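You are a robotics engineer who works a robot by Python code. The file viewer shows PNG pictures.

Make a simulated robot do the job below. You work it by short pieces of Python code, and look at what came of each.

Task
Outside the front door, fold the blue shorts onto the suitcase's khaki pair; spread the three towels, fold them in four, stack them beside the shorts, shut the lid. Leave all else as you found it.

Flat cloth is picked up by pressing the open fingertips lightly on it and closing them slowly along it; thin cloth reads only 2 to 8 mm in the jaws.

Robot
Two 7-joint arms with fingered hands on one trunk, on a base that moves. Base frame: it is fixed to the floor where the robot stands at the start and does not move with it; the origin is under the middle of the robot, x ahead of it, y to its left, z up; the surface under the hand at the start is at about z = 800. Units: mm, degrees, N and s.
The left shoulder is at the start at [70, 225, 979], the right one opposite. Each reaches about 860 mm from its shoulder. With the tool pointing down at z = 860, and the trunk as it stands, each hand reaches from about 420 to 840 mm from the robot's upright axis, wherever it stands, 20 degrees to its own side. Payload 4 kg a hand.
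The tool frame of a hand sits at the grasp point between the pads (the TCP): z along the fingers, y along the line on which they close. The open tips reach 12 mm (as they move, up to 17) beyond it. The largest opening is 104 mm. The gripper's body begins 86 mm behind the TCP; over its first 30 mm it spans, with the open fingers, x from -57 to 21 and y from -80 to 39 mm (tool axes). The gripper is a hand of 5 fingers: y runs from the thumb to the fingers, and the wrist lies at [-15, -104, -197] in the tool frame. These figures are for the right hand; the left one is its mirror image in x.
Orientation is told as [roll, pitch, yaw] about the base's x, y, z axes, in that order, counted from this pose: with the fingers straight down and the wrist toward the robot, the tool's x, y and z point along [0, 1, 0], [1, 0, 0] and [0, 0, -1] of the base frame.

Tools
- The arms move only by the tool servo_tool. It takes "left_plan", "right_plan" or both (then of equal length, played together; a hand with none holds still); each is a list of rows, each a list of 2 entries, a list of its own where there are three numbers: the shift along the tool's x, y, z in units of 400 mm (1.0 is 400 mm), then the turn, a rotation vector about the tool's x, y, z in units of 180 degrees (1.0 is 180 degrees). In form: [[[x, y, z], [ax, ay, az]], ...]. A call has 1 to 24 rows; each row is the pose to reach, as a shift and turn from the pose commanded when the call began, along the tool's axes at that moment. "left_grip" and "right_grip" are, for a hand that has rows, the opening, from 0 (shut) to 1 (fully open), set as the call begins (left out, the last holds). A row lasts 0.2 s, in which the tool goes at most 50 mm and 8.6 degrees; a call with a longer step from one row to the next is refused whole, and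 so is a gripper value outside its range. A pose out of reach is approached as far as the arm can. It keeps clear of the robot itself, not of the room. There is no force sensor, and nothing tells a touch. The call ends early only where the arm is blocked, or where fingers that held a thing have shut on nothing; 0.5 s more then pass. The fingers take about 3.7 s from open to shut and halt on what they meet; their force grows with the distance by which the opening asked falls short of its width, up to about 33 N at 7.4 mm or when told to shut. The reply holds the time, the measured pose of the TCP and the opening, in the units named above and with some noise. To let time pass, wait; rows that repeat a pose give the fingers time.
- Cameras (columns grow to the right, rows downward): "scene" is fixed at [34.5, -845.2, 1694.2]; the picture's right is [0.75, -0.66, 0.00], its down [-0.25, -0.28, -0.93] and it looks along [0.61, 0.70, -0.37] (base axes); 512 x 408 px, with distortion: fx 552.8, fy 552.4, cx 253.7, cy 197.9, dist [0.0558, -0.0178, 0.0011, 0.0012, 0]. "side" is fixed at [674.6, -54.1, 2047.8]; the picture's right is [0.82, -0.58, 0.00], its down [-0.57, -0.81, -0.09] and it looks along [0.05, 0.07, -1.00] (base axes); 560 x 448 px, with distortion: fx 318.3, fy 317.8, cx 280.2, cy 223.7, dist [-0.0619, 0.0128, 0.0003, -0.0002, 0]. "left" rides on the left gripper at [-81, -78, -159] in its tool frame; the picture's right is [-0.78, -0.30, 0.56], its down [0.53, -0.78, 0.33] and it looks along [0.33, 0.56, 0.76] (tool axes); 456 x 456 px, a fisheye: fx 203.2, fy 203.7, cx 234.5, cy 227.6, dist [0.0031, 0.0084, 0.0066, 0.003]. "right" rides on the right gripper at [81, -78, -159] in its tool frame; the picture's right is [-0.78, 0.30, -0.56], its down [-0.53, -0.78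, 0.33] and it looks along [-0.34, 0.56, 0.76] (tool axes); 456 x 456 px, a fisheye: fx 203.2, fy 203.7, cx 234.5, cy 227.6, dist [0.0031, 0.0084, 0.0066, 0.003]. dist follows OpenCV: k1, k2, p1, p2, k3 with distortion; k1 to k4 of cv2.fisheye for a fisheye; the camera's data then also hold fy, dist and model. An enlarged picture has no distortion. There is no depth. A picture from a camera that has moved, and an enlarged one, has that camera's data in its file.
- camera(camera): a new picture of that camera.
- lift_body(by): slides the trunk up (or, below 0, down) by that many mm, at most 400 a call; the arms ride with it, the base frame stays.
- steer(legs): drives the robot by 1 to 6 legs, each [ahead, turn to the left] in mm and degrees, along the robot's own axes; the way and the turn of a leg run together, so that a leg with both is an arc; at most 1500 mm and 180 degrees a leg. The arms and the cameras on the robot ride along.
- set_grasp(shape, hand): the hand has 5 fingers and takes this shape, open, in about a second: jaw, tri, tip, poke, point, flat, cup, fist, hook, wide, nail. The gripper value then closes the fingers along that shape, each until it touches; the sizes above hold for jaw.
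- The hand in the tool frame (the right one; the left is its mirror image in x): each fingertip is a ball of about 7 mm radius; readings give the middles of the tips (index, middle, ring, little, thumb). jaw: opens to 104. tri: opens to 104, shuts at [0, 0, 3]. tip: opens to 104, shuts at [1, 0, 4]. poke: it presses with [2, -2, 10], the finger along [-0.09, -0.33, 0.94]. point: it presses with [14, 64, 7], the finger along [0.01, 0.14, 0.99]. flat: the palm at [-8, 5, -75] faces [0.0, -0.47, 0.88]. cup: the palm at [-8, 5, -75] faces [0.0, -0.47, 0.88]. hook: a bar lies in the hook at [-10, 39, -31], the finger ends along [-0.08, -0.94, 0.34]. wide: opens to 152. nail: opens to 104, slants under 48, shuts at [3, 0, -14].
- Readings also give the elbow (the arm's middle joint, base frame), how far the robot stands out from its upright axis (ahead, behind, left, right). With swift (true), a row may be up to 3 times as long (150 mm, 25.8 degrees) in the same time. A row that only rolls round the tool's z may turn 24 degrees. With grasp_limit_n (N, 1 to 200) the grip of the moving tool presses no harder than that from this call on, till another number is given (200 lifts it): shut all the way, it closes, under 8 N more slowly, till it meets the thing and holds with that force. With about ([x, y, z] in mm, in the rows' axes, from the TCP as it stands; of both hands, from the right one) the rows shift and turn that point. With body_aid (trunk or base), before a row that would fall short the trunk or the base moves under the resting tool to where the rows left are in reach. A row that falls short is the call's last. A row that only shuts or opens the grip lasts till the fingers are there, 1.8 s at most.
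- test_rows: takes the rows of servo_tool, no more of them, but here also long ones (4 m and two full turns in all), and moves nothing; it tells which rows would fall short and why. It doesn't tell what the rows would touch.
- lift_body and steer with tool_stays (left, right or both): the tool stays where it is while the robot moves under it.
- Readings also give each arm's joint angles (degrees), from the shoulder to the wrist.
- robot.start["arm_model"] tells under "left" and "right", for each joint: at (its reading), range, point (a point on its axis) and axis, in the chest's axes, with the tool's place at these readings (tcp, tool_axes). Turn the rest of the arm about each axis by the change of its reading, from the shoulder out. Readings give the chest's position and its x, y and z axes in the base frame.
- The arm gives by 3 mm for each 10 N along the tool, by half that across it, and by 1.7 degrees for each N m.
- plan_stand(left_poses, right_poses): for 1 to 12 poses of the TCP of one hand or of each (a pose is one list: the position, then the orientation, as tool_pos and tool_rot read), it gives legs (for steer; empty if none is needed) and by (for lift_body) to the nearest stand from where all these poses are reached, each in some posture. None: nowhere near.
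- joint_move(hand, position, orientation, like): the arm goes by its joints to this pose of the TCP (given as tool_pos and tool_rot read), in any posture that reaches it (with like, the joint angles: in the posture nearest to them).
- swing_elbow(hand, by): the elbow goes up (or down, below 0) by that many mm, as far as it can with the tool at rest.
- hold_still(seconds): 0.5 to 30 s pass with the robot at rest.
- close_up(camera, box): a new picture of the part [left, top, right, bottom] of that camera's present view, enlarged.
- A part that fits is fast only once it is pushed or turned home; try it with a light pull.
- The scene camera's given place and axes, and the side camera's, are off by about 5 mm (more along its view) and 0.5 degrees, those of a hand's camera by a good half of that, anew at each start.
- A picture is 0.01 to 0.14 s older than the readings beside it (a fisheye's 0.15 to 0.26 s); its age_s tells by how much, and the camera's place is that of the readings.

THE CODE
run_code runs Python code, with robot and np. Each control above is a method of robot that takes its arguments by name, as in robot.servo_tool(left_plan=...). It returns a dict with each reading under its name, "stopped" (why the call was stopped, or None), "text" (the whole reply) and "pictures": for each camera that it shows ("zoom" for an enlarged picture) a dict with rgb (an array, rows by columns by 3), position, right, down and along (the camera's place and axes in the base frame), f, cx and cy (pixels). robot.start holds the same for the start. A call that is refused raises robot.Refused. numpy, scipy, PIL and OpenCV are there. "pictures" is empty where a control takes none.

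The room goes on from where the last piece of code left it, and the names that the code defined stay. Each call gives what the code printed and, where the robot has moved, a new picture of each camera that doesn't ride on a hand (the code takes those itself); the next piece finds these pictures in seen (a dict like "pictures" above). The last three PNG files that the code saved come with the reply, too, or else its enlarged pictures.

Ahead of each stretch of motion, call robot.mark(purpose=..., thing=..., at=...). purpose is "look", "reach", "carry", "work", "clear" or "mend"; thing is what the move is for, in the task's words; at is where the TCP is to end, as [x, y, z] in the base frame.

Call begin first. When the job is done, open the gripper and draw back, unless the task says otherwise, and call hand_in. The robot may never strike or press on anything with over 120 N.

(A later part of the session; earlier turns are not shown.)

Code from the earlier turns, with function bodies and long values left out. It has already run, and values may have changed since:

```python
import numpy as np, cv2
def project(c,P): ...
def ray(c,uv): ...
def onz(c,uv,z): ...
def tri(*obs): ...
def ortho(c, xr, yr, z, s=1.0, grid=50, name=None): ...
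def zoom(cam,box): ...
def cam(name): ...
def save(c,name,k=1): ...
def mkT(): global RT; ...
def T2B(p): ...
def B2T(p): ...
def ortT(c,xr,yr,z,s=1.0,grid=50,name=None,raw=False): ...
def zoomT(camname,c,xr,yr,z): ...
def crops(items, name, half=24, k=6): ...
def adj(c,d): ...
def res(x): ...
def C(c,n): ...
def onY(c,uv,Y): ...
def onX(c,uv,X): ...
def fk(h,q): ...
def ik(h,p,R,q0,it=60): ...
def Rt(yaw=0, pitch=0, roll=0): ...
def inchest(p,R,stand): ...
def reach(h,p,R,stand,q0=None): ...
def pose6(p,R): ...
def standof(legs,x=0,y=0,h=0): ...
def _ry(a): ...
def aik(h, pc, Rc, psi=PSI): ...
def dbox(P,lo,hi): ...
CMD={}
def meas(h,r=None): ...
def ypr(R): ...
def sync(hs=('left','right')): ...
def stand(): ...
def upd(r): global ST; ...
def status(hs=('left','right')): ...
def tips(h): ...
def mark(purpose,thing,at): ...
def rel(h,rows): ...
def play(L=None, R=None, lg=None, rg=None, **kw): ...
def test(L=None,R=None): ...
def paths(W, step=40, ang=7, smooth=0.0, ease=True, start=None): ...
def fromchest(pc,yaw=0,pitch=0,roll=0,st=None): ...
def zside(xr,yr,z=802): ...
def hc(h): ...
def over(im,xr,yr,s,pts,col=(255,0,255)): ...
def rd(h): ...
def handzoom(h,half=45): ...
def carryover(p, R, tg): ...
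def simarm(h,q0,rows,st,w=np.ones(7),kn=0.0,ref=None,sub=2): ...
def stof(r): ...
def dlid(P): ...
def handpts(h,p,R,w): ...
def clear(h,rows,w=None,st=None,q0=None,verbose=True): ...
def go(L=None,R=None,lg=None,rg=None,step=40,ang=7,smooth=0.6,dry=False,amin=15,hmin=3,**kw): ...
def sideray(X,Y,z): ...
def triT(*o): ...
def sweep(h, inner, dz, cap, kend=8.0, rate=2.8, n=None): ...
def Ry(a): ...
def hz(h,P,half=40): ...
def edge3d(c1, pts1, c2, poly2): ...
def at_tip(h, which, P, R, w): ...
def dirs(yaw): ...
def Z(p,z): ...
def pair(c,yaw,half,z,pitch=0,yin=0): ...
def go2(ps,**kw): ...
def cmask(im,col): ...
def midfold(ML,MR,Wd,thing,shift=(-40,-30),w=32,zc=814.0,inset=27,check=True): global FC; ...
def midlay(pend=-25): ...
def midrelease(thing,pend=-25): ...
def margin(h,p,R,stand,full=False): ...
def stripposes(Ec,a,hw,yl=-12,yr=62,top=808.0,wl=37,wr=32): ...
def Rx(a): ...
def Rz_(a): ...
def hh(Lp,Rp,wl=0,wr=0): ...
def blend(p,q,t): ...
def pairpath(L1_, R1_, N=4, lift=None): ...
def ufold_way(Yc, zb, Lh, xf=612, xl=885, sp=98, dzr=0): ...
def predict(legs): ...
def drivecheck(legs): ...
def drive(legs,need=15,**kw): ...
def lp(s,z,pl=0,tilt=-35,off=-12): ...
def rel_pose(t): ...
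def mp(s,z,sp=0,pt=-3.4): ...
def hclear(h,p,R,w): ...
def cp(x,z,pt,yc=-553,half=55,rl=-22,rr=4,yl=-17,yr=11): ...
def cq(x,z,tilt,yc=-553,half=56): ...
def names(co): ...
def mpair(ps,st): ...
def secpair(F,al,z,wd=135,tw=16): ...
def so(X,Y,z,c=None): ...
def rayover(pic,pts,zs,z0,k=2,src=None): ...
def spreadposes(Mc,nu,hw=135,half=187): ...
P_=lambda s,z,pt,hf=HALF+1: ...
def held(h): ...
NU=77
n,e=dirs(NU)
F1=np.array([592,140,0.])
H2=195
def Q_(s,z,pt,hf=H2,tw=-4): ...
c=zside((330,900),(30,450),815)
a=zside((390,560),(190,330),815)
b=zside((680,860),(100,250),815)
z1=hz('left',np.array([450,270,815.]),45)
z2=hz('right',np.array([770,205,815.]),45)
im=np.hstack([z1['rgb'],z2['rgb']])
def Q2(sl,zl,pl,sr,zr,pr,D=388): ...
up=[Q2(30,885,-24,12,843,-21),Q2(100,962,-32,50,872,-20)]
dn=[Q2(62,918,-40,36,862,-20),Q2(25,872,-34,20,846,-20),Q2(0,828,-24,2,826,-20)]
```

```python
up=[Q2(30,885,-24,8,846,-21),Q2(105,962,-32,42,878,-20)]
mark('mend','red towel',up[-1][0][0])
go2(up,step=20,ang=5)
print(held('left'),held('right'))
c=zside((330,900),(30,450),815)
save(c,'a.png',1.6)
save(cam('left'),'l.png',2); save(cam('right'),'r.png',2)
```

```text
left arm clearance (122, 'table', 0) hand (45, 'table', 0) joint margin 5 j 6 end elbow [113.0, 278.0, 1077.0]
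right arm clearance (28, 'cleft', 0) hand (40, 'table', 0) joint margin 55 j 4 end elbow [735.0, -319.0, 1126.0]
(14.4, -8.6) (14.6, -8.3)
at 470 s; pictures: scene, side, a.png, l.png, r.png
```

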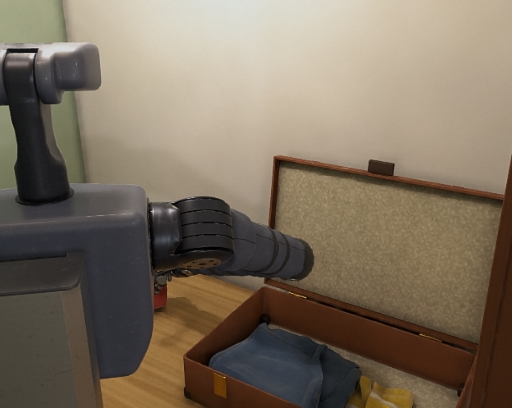

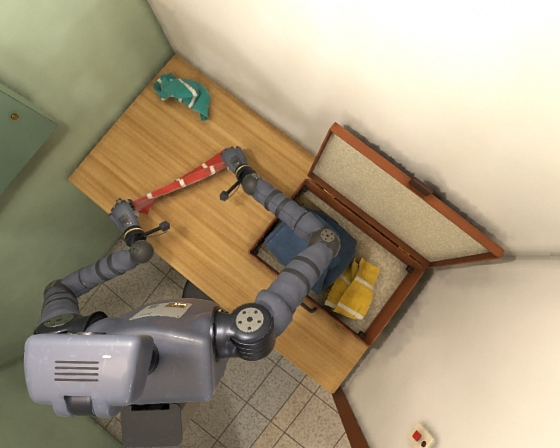

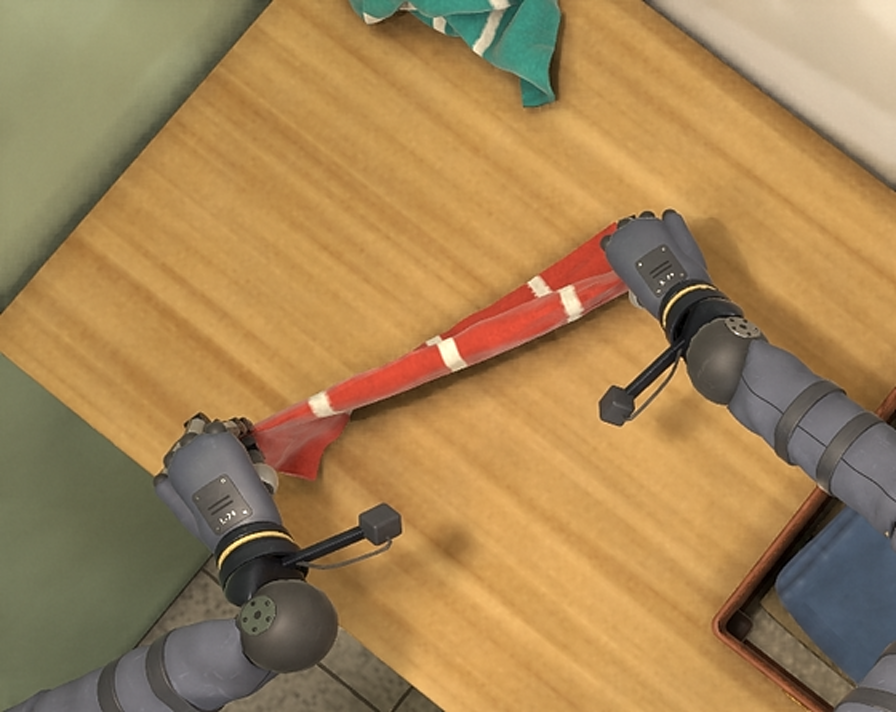

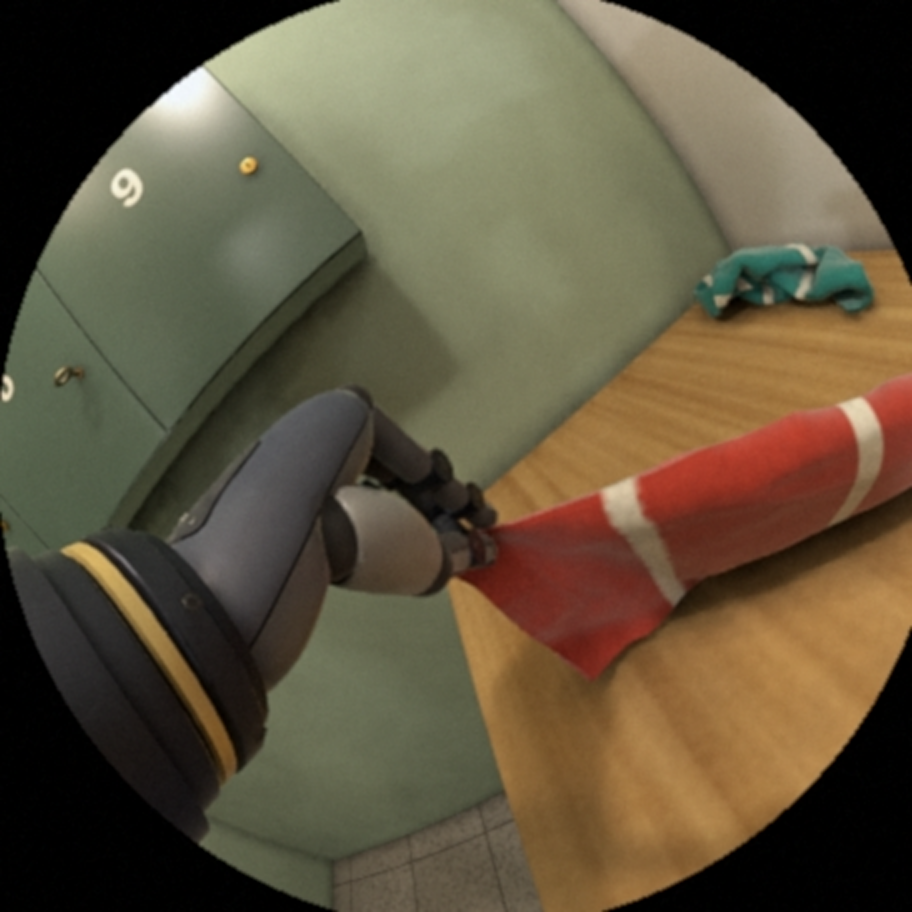

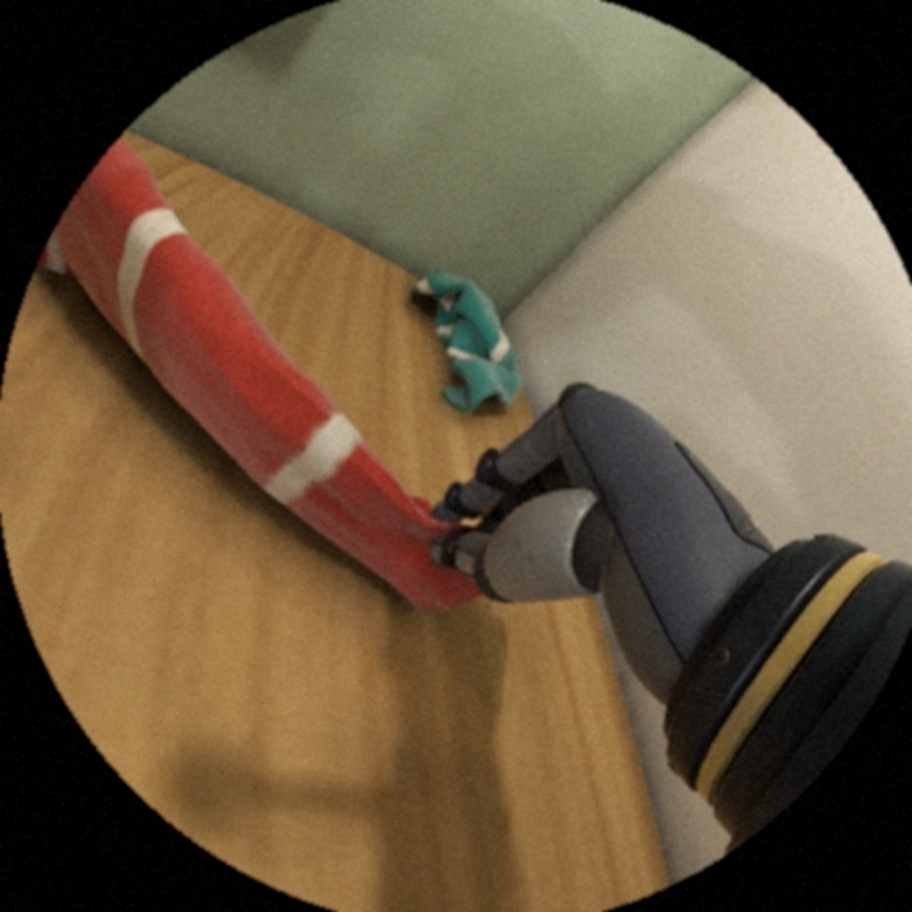

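```python
cl=cam('left'); cr=cam('right')
P=triT((c,(318/1.6,480/1.6)),(cl,(595/2,680/2))); print(P)
P2=triT((c,(349/1.6,415/1.6)),(cl,(700/2,582/2))); print(P2)
def se(P): 
    P=np.array(P[0] if isinstance(P,tuple) else P,float); d=P-F1; return np.round([d[:2]@n[:2],d[:2]@e[:2],P[2]],0)
print(se(P),se(P2),se(CMD['left'][0]),se(CMD['right'][0]))
z1=hz('right',np.array([470,240,870.]),60); save(z1,'a.png',1.5)
z2=zside((380,560),(180,330),880); save(z2,'b.png',1.5)
```

```text
(array([434.8, 247.4, 854.1]), array([1.1, 1.1]))
(array([509.1, 255.8, 861.6]), array([8.6, 8.6]))
[  69. -177.  854.] [  94. -107.  862.] [ 105. -180.  962.] [ 42. 194. 878.]
at 470 s; pictures: a.png, b.png
```

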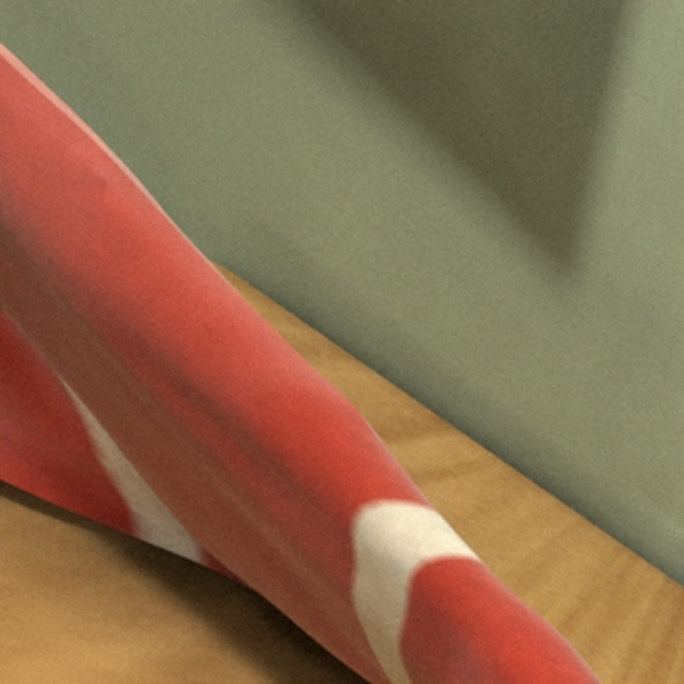

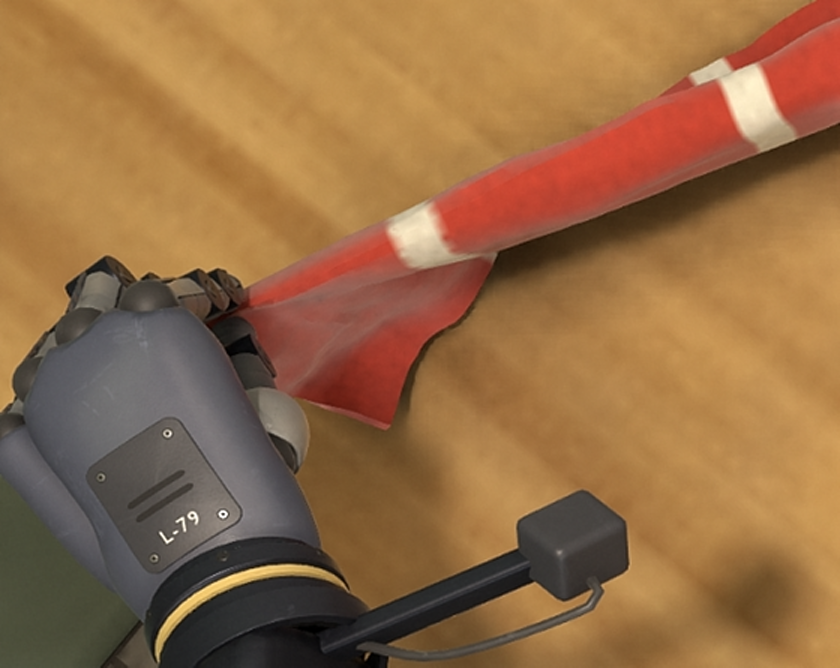

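```python
def Q3(sl,zl,pl,yl,sr,zr,pr,D=388):
    (a,A),(b,B)=Q2(sl,zl,pl,sr,zr,pr,D); return (a,Rz_(yl)@A),(b,B)
p1=[Q3(92,928,-48,-30,42,876,-20)]
go2(p1,step=14,ang=7)
print(held('left'),held('right'))
c=zside((350,560),(150,330),880); save(c,'a.png',1.5)
cl=cam('left'); save(cl,'l.png',2)
```

```text
left arm clearance (139, 'table', 5) hand (120, 'table', 5) joint margin 16 j 6 end elbow [6.0, 262.0, 1106.0]
right arm clearance (91, 'cleft', 5) hand (88, 'table', 4) joint margin 56 j 4 end elbow [735.0, -319.0, 1124.0]
(12.9, -7.1) (14.6, -8.3)
at 472 s; pictures: scene, side, a.png, l.png
```

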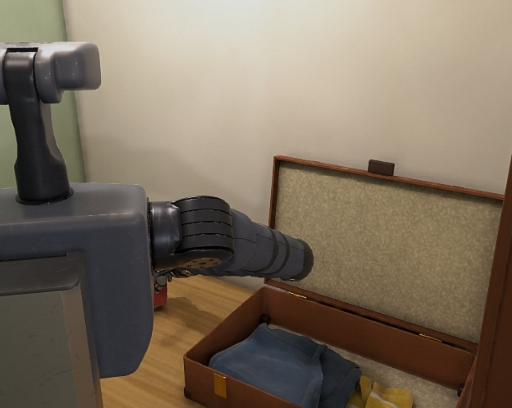

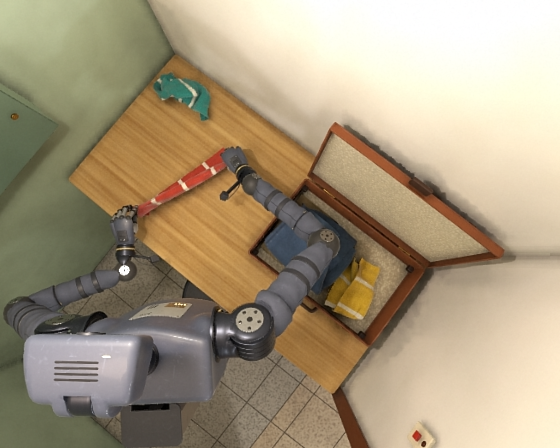

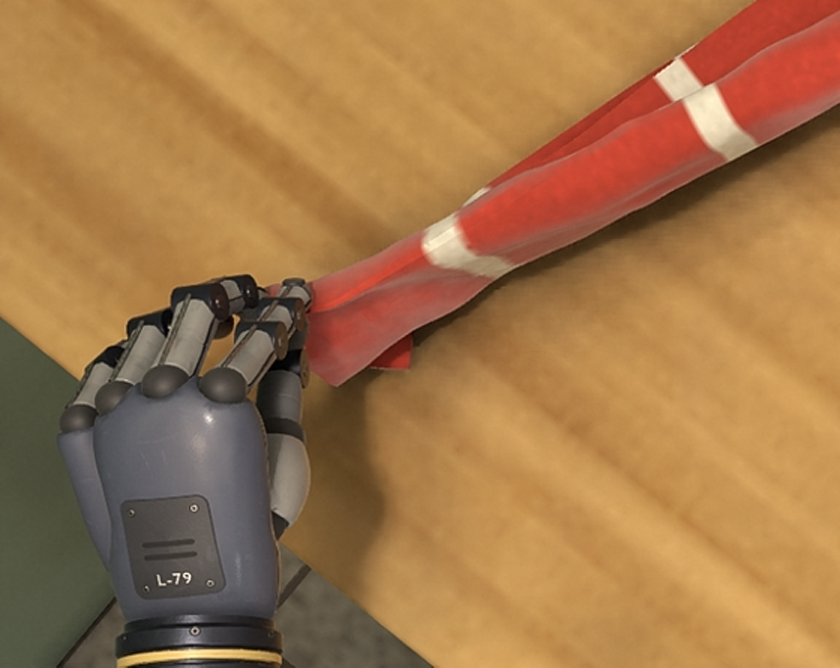

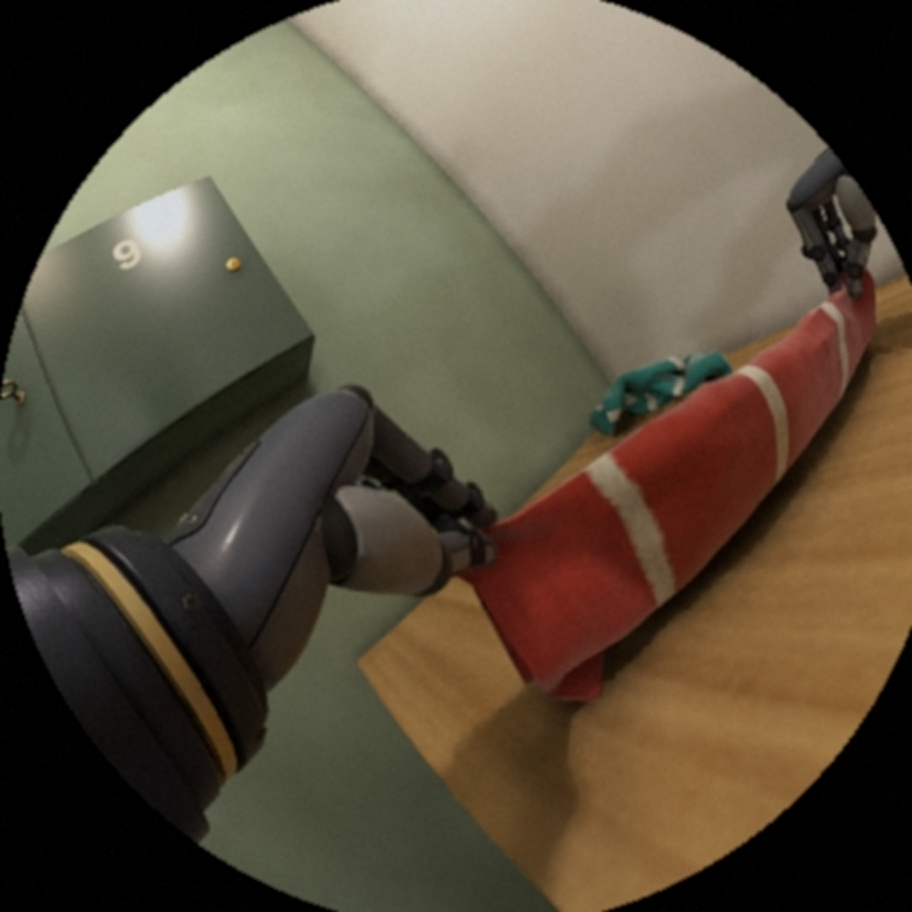

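```python
z1=zoom('left',[220,250,340,370]); save(z1,'a.png',1.6)
z2=hz('right',np.array([430,250,850.]),50); save(z2,'b.png',1.5)
print(se(triT((c,(340/1.5,385/1.5)),(cl,(550/2,690/2)))), se(triT((c,(408/1.5,367/1.5)),(cl,(600/2,697/2)))))
print(triT((c,(340/1.5,385/1.5)),(cl,(550/2,690/2)))[1],triT((c,(408/1.5,367/1.5)),(cl,(600/2,697/2)))[1], se(CMD['left'][0]))
print(rd('left'))
```

```text
[  87. -209.  833.] [  86. -190.  803.]
[1.8 1.8] [0.4 0.4] [  92. -187.  928.]
l cmdz 928.0 err [1.2, -0.7, 0.2] rot [-0.1, 0.0, -0.4] w 0.0 tipz [4.4, 3.9, -0.2, -12.5, 4.0] tipy [5.8, 5.3, -7.1]
at 472 s; pictures: a.png, b.png
```

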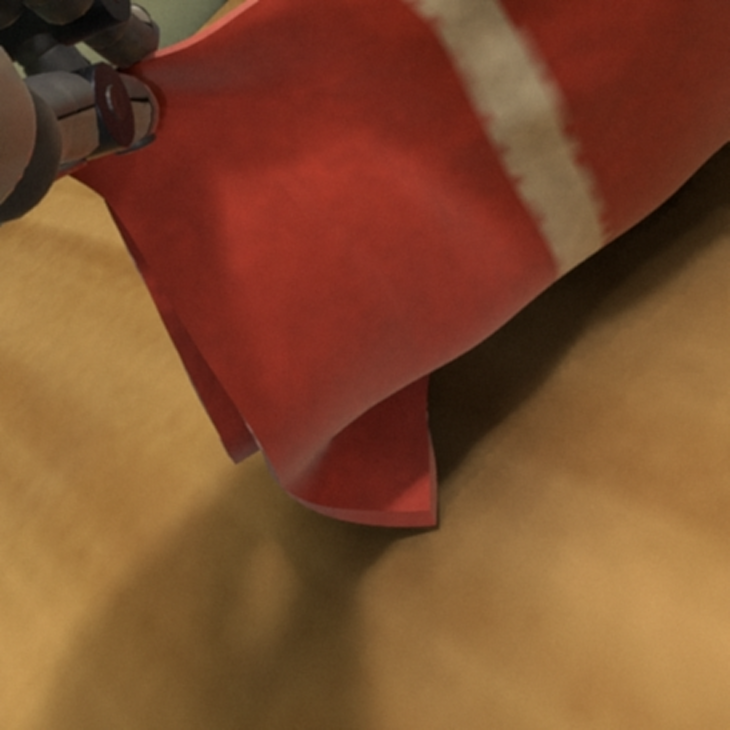

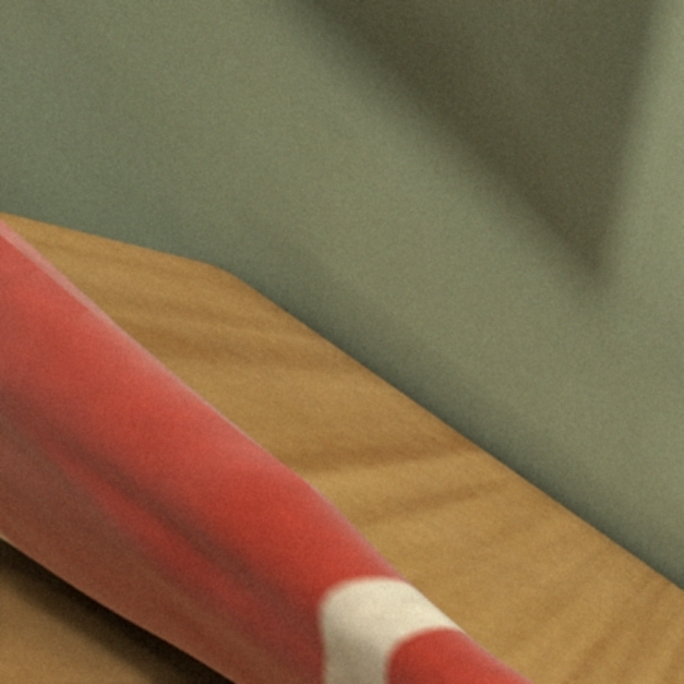

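```python
p1=[Q3(72,946,-48,-26,40,876,-20)]
go2(p1,step=10,ang=7)
print(held('left'),held('right'))
c=zside((350,560),(130,310),880); save(c,'a.png',1.3)
cl=cam('left'); z1=zoom('left',[210,240,360,390]); save(z1,'l.png',1.6)
```

```text
left arm clearance (141, 'table', 0) hand (123, 'table', 0) joint margin 18 j 4 end elbow [10.0, 251.0, 1092.0]
right arm clearance (91, 'cleft', 0) hand (88, 'table', 0) joint margin 56 j 4 end elbow [734.0, -321.0, 1125.0]
(12.9, -7.1) (14.6, -8.3)
at 473 s; pictures: scene, side, a.png, l.png
```

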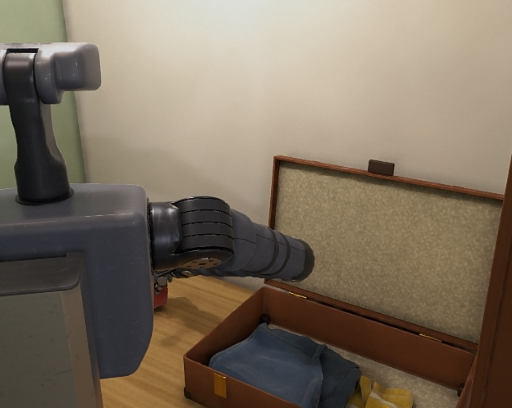

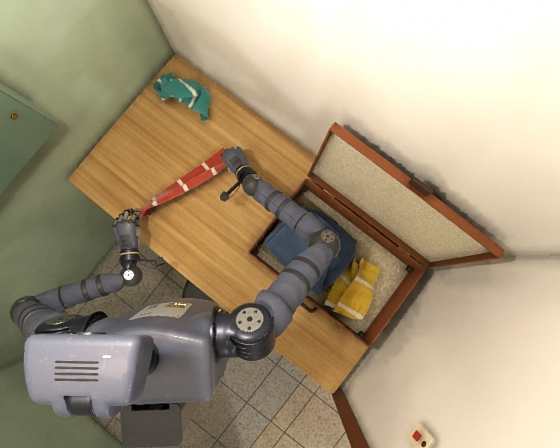

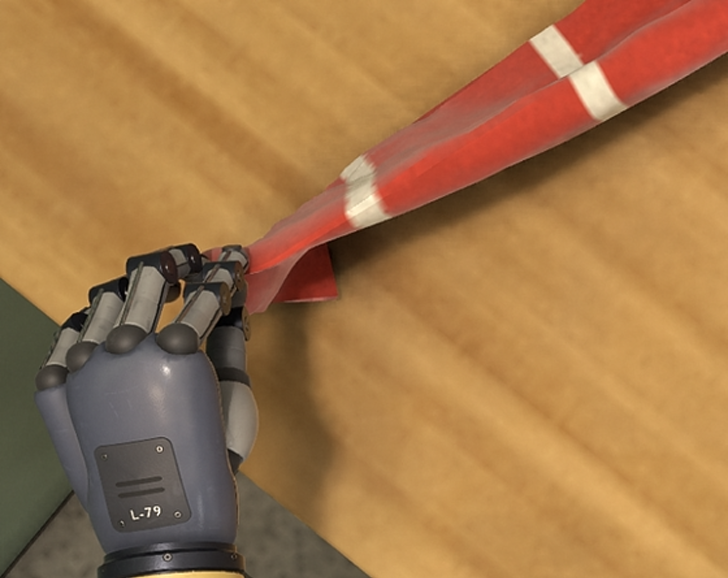

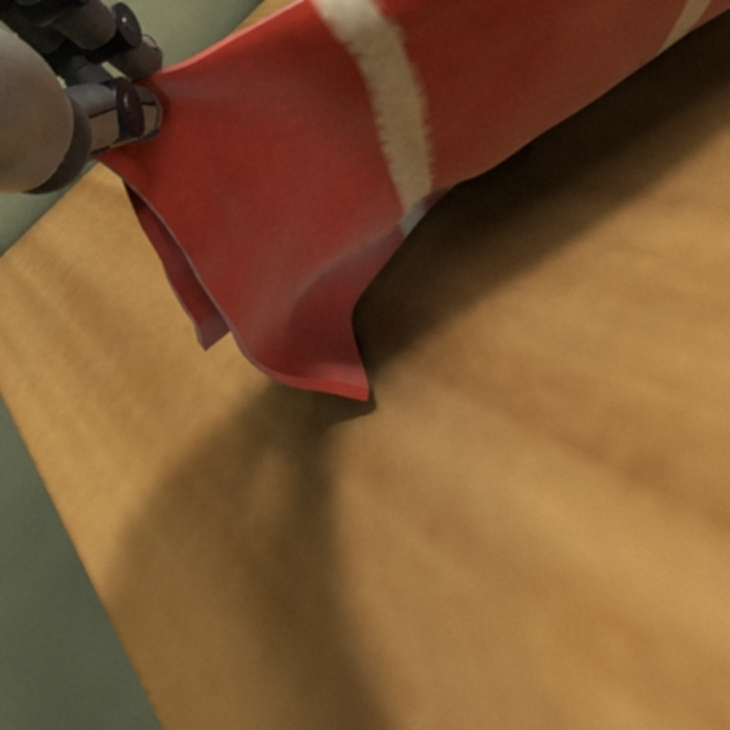

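```python
zc=z1 if 'rgb' in z1 else None
print(z1['rgb'].shape,c['rgb'].shape)
for nm,a_,b_ in (('corner',(336,298),(368,400)),('edge',(328,245),(353,310))):
    r=triT((c,(a_[0]/1.3,a_[1]/1.3)),(z1,(b_[0]/1.6,b_[1]/1.6))); print(nm,se(r),r[1])
for z in (803,820,840,860,880): print(z, se(B2T(onz(z1,(205/1.6,348/1.6),z))), se(B2T(onz(z1,(368/1.6,400/1.6),z))))
print(se(CMD['left'][0]))
save(zoom('left',[205,225,275,295]),'a.png',1.5)
save(hz('right',np.array(CMD['left'][0]),25),'b.png',1.5)
save(cam('right'),'r.png',2)
```

```text
(456, 456, 3) (445, 560, 3)
corner [  79. -184.  806.] [0.4 0.4]
edge [ 101. -167.  816.] [1.1 1.1]
803 [ 161. -221.  803.] [  82. -183.  803.]
820 [ 136. -220.  820.] [  65. -185.  820.]
840 [ 107. -217.  840.] [  44. -187.  840.]
860 [  78. -215.  860.] [  23. -188.  860.]
880 [  49. -213.  880.] [   2. -190.  880.]
[  72. -186.  946.]
at 473 s; pictures: a.png, b.png, r.png
```

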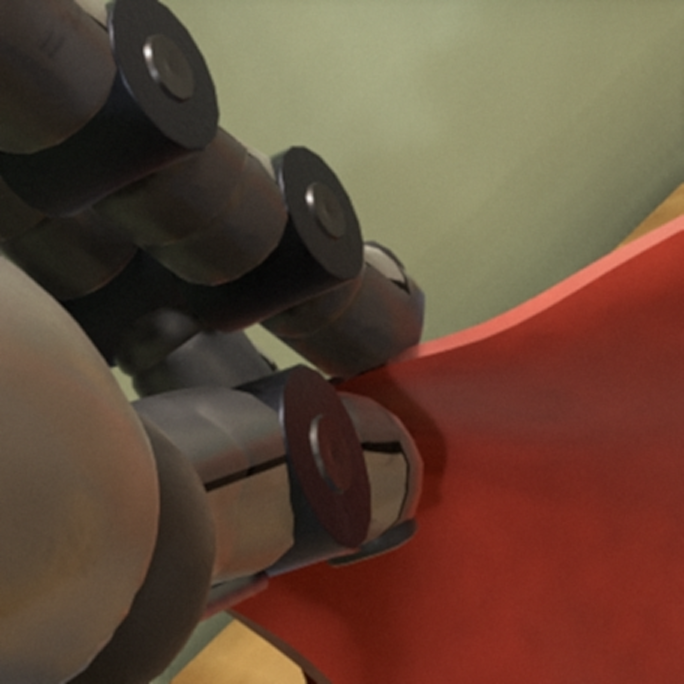

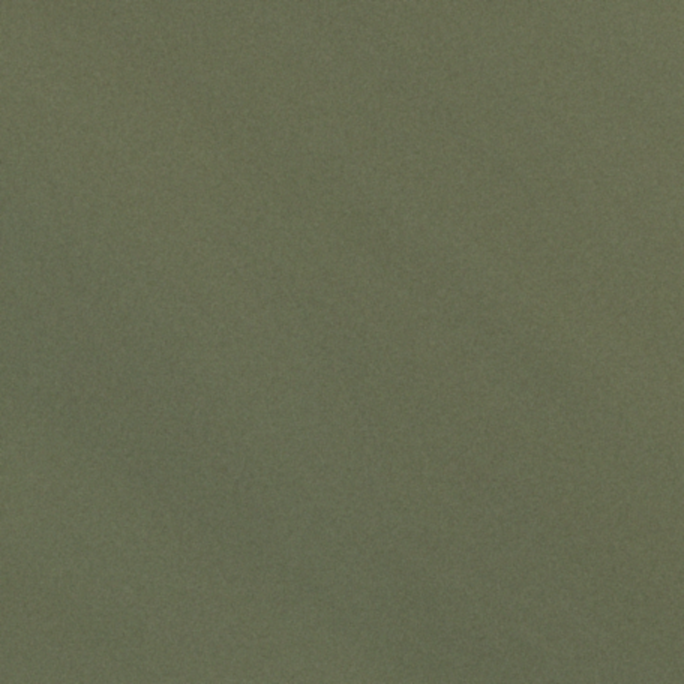

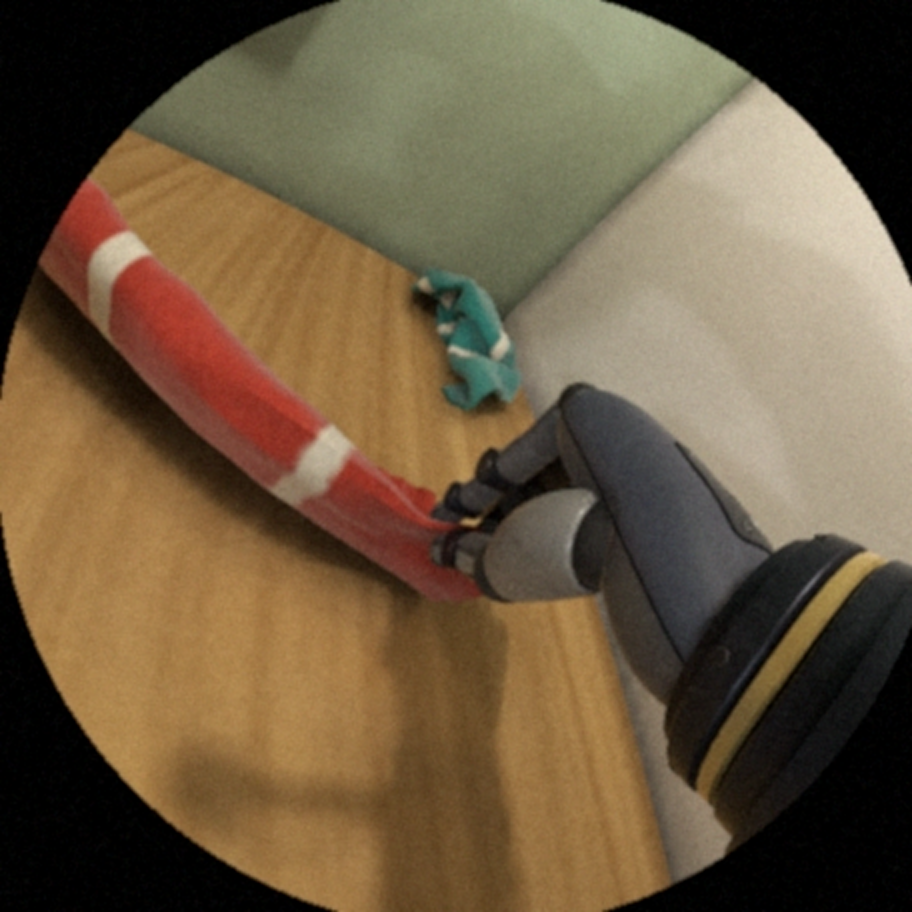

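```python
def Q4(E0,*a,**k):
    (p,A),(q,B)=Q3(*a,**k); return (p+E0*e,A),(q+E0*e,B)
pa=[Q4(-50,95,968,-40,-20,48,880,-20),Q4(-140,118,962,-36,-16,56,880,-20)]
pb=[Q4(-140,100,918,-36,-16,50,868,-20),Q4(-140,66,872,-32,-16,42,848,-20),Q4(-135,32,831,-26,-16,30,828,-20)]
pc=[Q4(-70,24,829,-25,-14,22,827,-20),Q4(-10,14,828,-24,-12,12,826,-20)]
for q in pa+pb+pc: print(np.round(q[0][0]),np.round(q[1][0]))
go2(pa+pb+pc,step=22,ang=6,dry=True)
```

```text
[388. 285. 968.] [743. 154. 880.]
[307. 327. 962.] [657. 182. 880.]
[295. 311. 918.] [656. 177. 868.]
[283. 279. 872.] [654. 169. 848.]
[279. 245. 831.] [656. 156. 828.]
[340. 223. 829.] [718. 134. 827.]
[396. 200. 828.] [774. 110. 826.]
left arm clearance (113, 'table', 20) hand (38, 'table', 20) joint margin 7 j 4 end elbow [40.0, 210.0, 1040.0]
right arm clearance (41, 'cleft', 20) hand (38, 'table', 19) joint margin 46 j 4 end elbow [715.0, -337.0, 1099.0]
ok 21 rows
at 473 s; pictures: scene, side
```

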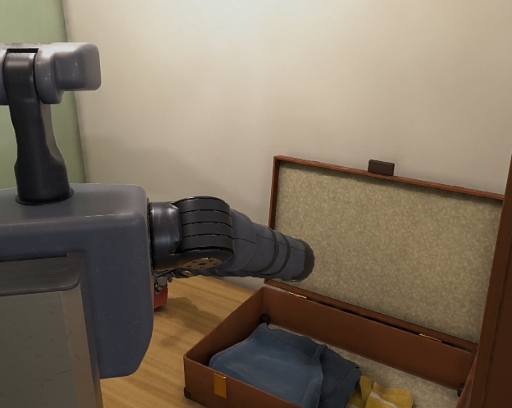

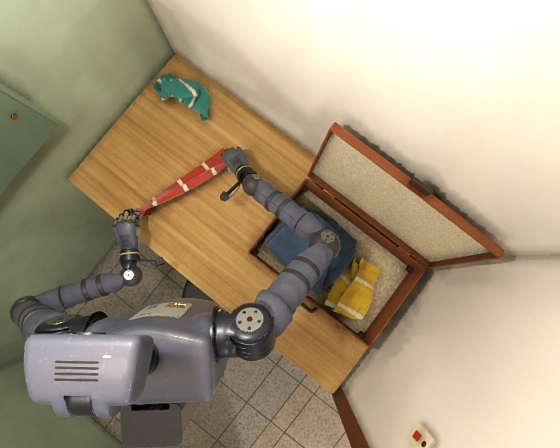

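```python
k=dict(D=386)
pa=[Q4(-50,95,968,-40,-22,48,880,-20,**k),Q4(-140,118,962,-36,-20,56,880,-20,**k)]
pb=[Q4(-140,100,918,-36,-20,50,868,-20,**k),Q4(-140,66,872,-32,-19,42,848,-20,**k),Q4(-135,32,831,-26,-18,30,828,-20,**k)]
mark('mend','red towel',pb[-1][0][0])
go2(pa+pb,step=20,ang=6)
print(held('left'),held('right'))
c=zside((230,760),(80,450),815)
ortT(c,(230,760),(80,450),815,s=1.6,name='a.png')
save(cam('left'),'l.png',2)
```

```text
left arm clearance (164, 'table', 0) hand (72, 'table', 16) joint margin 8 j 4 end elbow [-42.0, 252.0, 1142.0]
right arm clearance (42, 'cleft', 16) hand (40, 'table', 16) joint margin 46 j 4 end elbow [670.0, -306.0, 1048.0]
(14.5, -8.7) (14.6, -8.3)
at 477 s; pictures: scene, side, a.png, l.png
```

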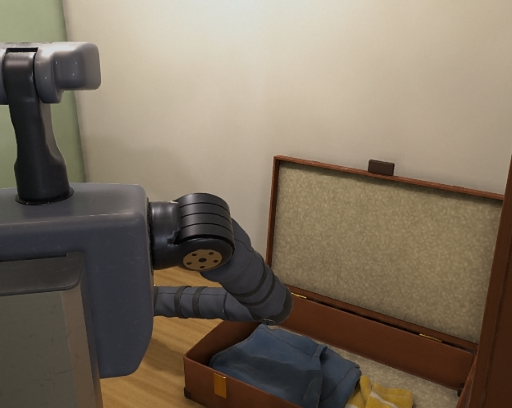

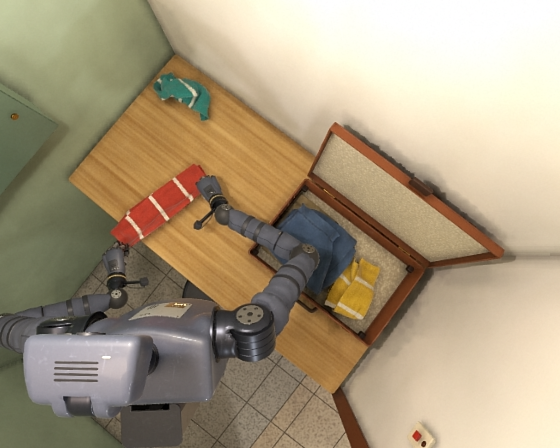

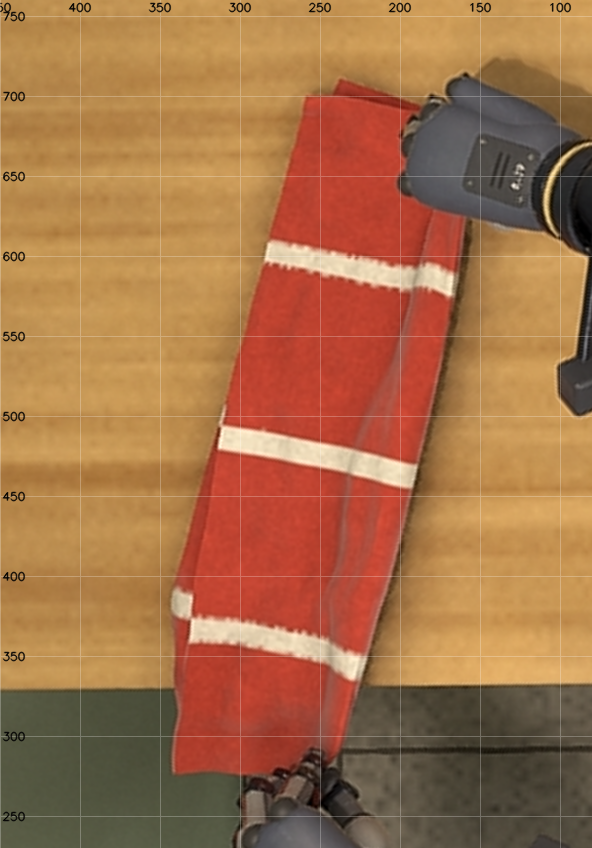

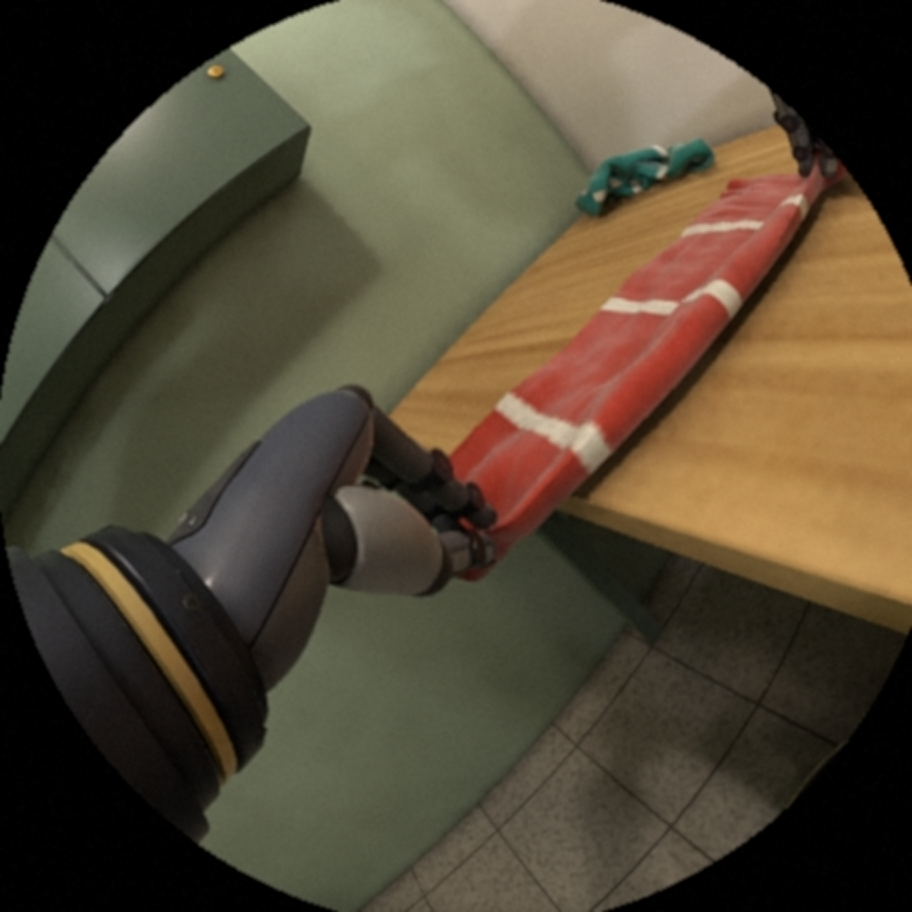

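```python
a=zside((260,420),(230,380),815); save(a,'a.png',1.5)
save(zoom('left',[205,180,325,300]),'b.png',1.6)
save(hz('right',np.array([340,310,815.]),40),'c.png',1.5)
```

```text
at 477 s; pictures: a.png, b.png, c.png
```

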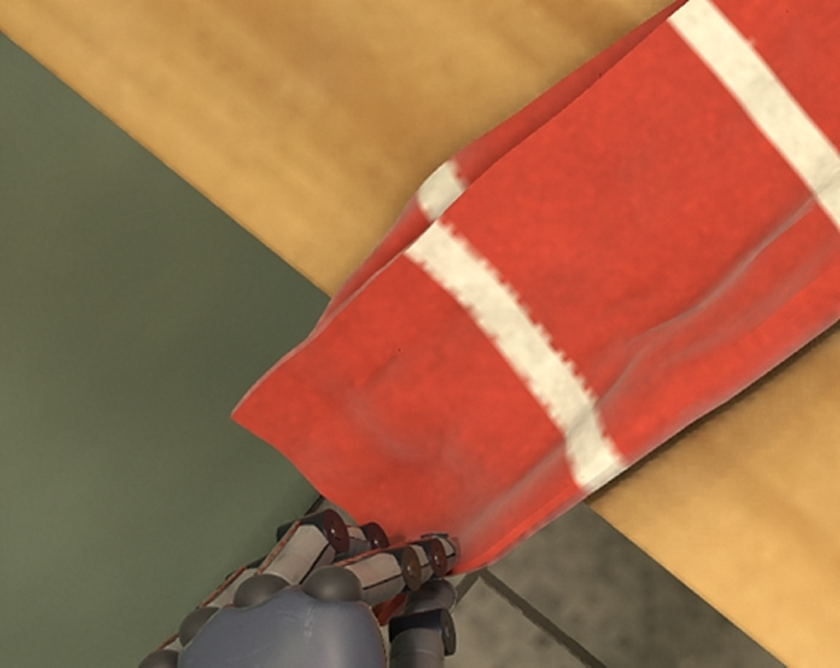

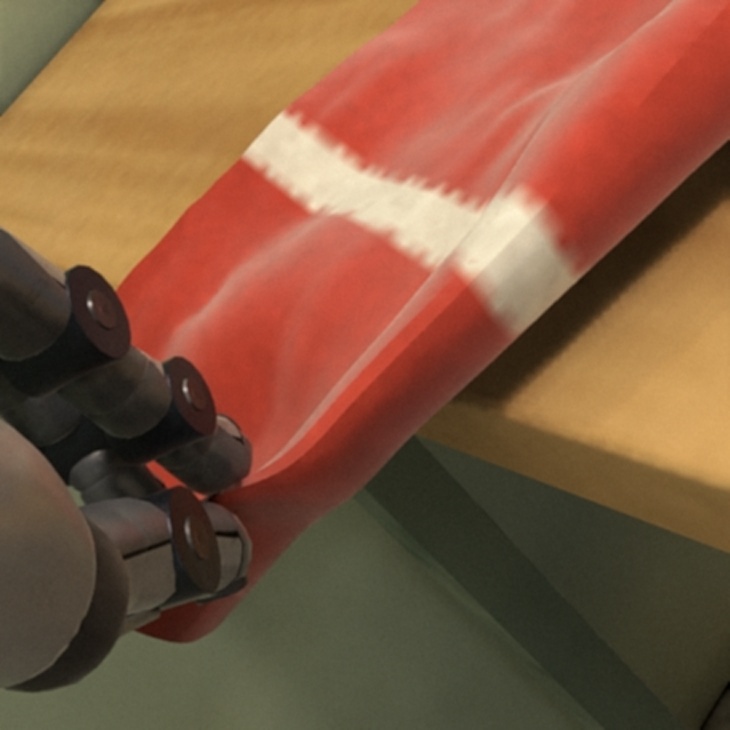

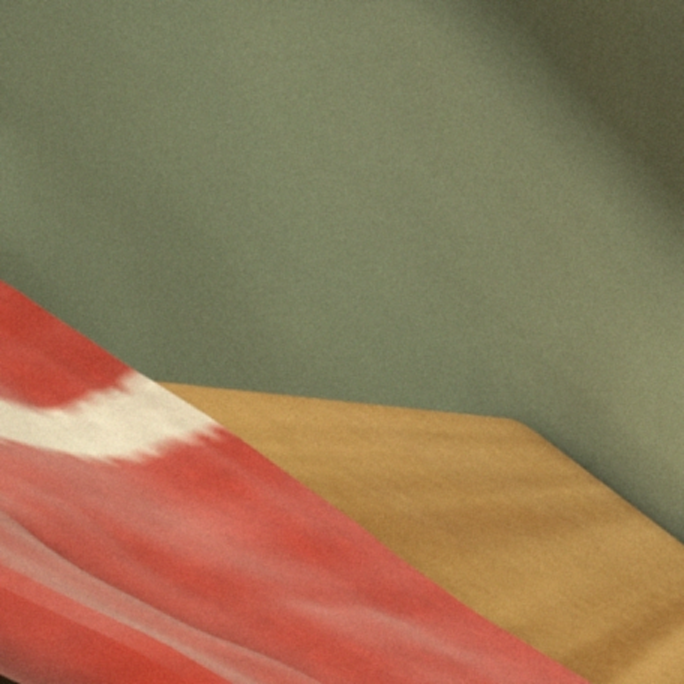

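```python
for sp in (80,88):
  for tw,rl,rr in ((16,-12,12),(10,-16,16),(6,-18,18),(0,-20,20),(8,-20,14),(12,-18,10),(14,-14,14)):
    Lp=(np.array([0,sp/2,820.]),Rt(-tw,-3,rl)); Rp=(np.array([0,-sp/2,820.]),Rt(tw,-3,rr))
    Tl=np.array([[-6,40,6],[11,40,6],[28,40,2],[0,-40,5]])@Lp[1].T+Lp[0]
    print(sp,tw,rl,rr,'hh open',hh(Lp,Rp,66,66),'shut',hh(Lp,Rp), 'left tips Y',np.round(Tl[:,1]-sp/2),'z',np.round(Tl[:,2]-820,1))
for yl,rl,yr,rr in ((-17,-22,11,4),(-17,-24,11,8),(-14,-28,10,6),(-20,-22,14,8),(-14,-24,14,10)):
    a,b=cp(800,860,0,yc=-556,half=42,rl=rl,rr=rr,yl=yl,yr=yr); print(yl,rl,yr,rr,hh(a,b),hclear('right',*b,28))
```

```text
80 16 -12 12 hh open -9 shut -9 left tips Y [-18.  -2.  15.  10.] z [-2.5 -6.1 -5.7 -7. ]
80 10 -16 16 hh open -5 shut -5 left tips Y [-14.   2.  19.   6.] z [-2.  -6.7 -7.5 -6.9]
80 6 -18 18 hh open -5 shut -5 left tips Y [-12.   4.  22.   3.] z [-1.8 -7.  -8.4 -6.8]
80 0 -20 20 hh open -11 shut -11 left tips Y [-8.  8. 26. -2.] z [-1.5 -7.3 -9.3 -6.8]
80 8 -20 14 hh open -5 shut -5 left tips Y [-13.   3.  20.   4.] z [-1.5 -7.3 -9.3 -6.8]
80 12 -18 10 hh open -9 shut -9 left tips Y [-16.   0.  17.   7.] z [-1.8 -7.  -8.4 -6.8]
80 14 -14 14 hh open -4 shut -4 left tips Y [-17.  -1.  16.   8.] z [-2.3 -6.4 -6.6 -6.9]
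88 16 -12 12 hh open -1 shut -1 left tips Y [-18.  -2.  15.  10.] z [-2.5 -6.1 -5.7 -7. ]
88 10 -16 16 hh open 3 shut 3 left tips Y [-14.   2.  19.   6.] z [-2.  -6.7 -7.5 -6.9]
88 6 -18 18 hh open 3 shut 3 left tips Y [-12.   4.  22.   3.] z [-1.8 -7.  -8.4 -6.8]
88 0 -20 20 hh open -3 shut -3 left tips Y [-8.  8. 26. -2.] z [-1.5 -7.3 -9.3 -6.8]
88 8 -20 14 hh open 3 shut 3 left tips Y [-13.   3.  20.   4.] z [-1.5 -7.3 -9.3 -6.8]
88 12 -18 10 hh open -2 shut -2 left tips Y [-16.   0.  17.   7.] z [-1.8 -7.  -8.4 -6.8]
88 14 -14 14 hh open 4 shut 4 left tips Y [-17.  -1.  16.   8.] z [-2.3 -6.4 -6.6 -6.9]
-17 -22 11 4 -7 {'front': 150, 'back': 46, 'cright': 27, 'wallR': 69, 'lid': 59}
-17 -24 11 8 9 {'front': 150, 'back': 45, 'cright': 24, 'wallR': 60, 'lid': 59}
-14 -28 10 6 11 {'front': 149, 'back': 46, 'cright': 25, 'wallR': 65, 'lid': 60}
-20 -22 14 8 12 {'front': 152, 'back': 43, 'cright': 27, 'wallR': 57, 'lid': 57}
-14 -24 14 10 15 {'front': 153, 'back': 43, 'cright': 25, 'wallR': 53, 'lid': 57}
at 477 s; pictures: none, as the robot has not moved
```

```python
def sec2(F,al,z,sp=88,ins=18,tw=14,rl=16,pt=-2):
    n_,e_=dirs(al); F=Z(F,z); return (F-(ins+sp)*e_,Rt(al-tw,pt,-rl)),(F-ins*e_,Rt(al+tw,pt,rl))
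print(hh(*sec2((600,150),0,820),66,66))
st=stand()
for ch in (1299,1350):
  s_=(st[0],st[1],st[2],ch)
  for al in (-13,-6,0):
    print(ch,al,[(F,round(margin('left',*sec2(F,al,818)[0],s_)),round(margin('right',*sec2(F,al,818)[1],s_))) for F in ((540,130),(580,130),(620,130),(580,170),(620,170),(660,150))])
```

```text
15
1299 -13 [((540, 130), 43, 16), ((580, 130), 32, 20), ((620, 130), 18, 23), ((580, 170), 21, 14), ((620, 170), 7, 17), ((660, 150), -99, 23)]
1299 -6 [((540, 130), 47, 18), ((580, 130), 41, 22), ((620, 130), 29, 26), ((580, 170), 31, 17), ((620, 170), 18, 20), ((660, 150), 10, 26)]
1299 0 [((540, 130), 48, 20), ((580, 130), 44, 24), ((620, 130), 37, 28), ((580, 170), 40, 19), ((620, 170), 27, 22), ((660, 150), 19, 28)]
1350 -13 [((540, 130), 30, 14), ((580, 130), 18, 18), ((620, 130), 5, 21), ((580, 170), 7, 12), ((620, 170), -99, 15), ((660, 150), -99, 20)]
1350 -6 [((540, 130), 39, 17), ((580, 130), 28, 20), ((620, 130), 15, 23), ((580, 170), 17, 14), ((620, 170), 5, 17), ((660, 150), -99, 23)]
1350 0 [((540, 130), 46, 19), ((580, 130), 36, 22), ((620, 130), 24, 25), ((580, 170), 25, 16), ((620, 170), 13, 19), ((660, 150), 6, 25)]
at 477 s; pictures: none, as the robot has not moved
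```

```python
def Q5(c,nu,zl,zr,pl,pr,yl,hf=193):
    n_,e_=dirs(nu); return (Z(c,zl)-hf*e_,Rz_(yl)@Rt(nu,pl)),(Z(c,zr)+hf*e_,Rz_(-4)@Rt(nu,pr))
pc=[Q5((500,172),81,833,828,-26,-20,-24),Q5((568,155),83,827,826,-24,-20,-22)]
mark('work','red towel',pc[-1][1][0])
go2(pc,step=16,ang=6)
print(held('left'),held('right'))
c=zside((300,850),(60,400),815)
ortT(c,(300,850),(60,400),815,s=1.6,name='a.png')
save(cam('left'),'l.png',2)
```

```text
left arm clearance (117, 'table', 8) hand (37, 'table', 8) joint margin 21 j 4 end elbow [27.0, 198.0, 1040.0]
right arm clearance (43, 'cleft', 0) hand (38, 'table', 7) joint margin 50 j 4 end elbow [726.0, -313.0, 1112.0]
(14.5, -8.7) (14.6, -8.3)
at 480 s; pictures: scene, side, a.png, l.png
```

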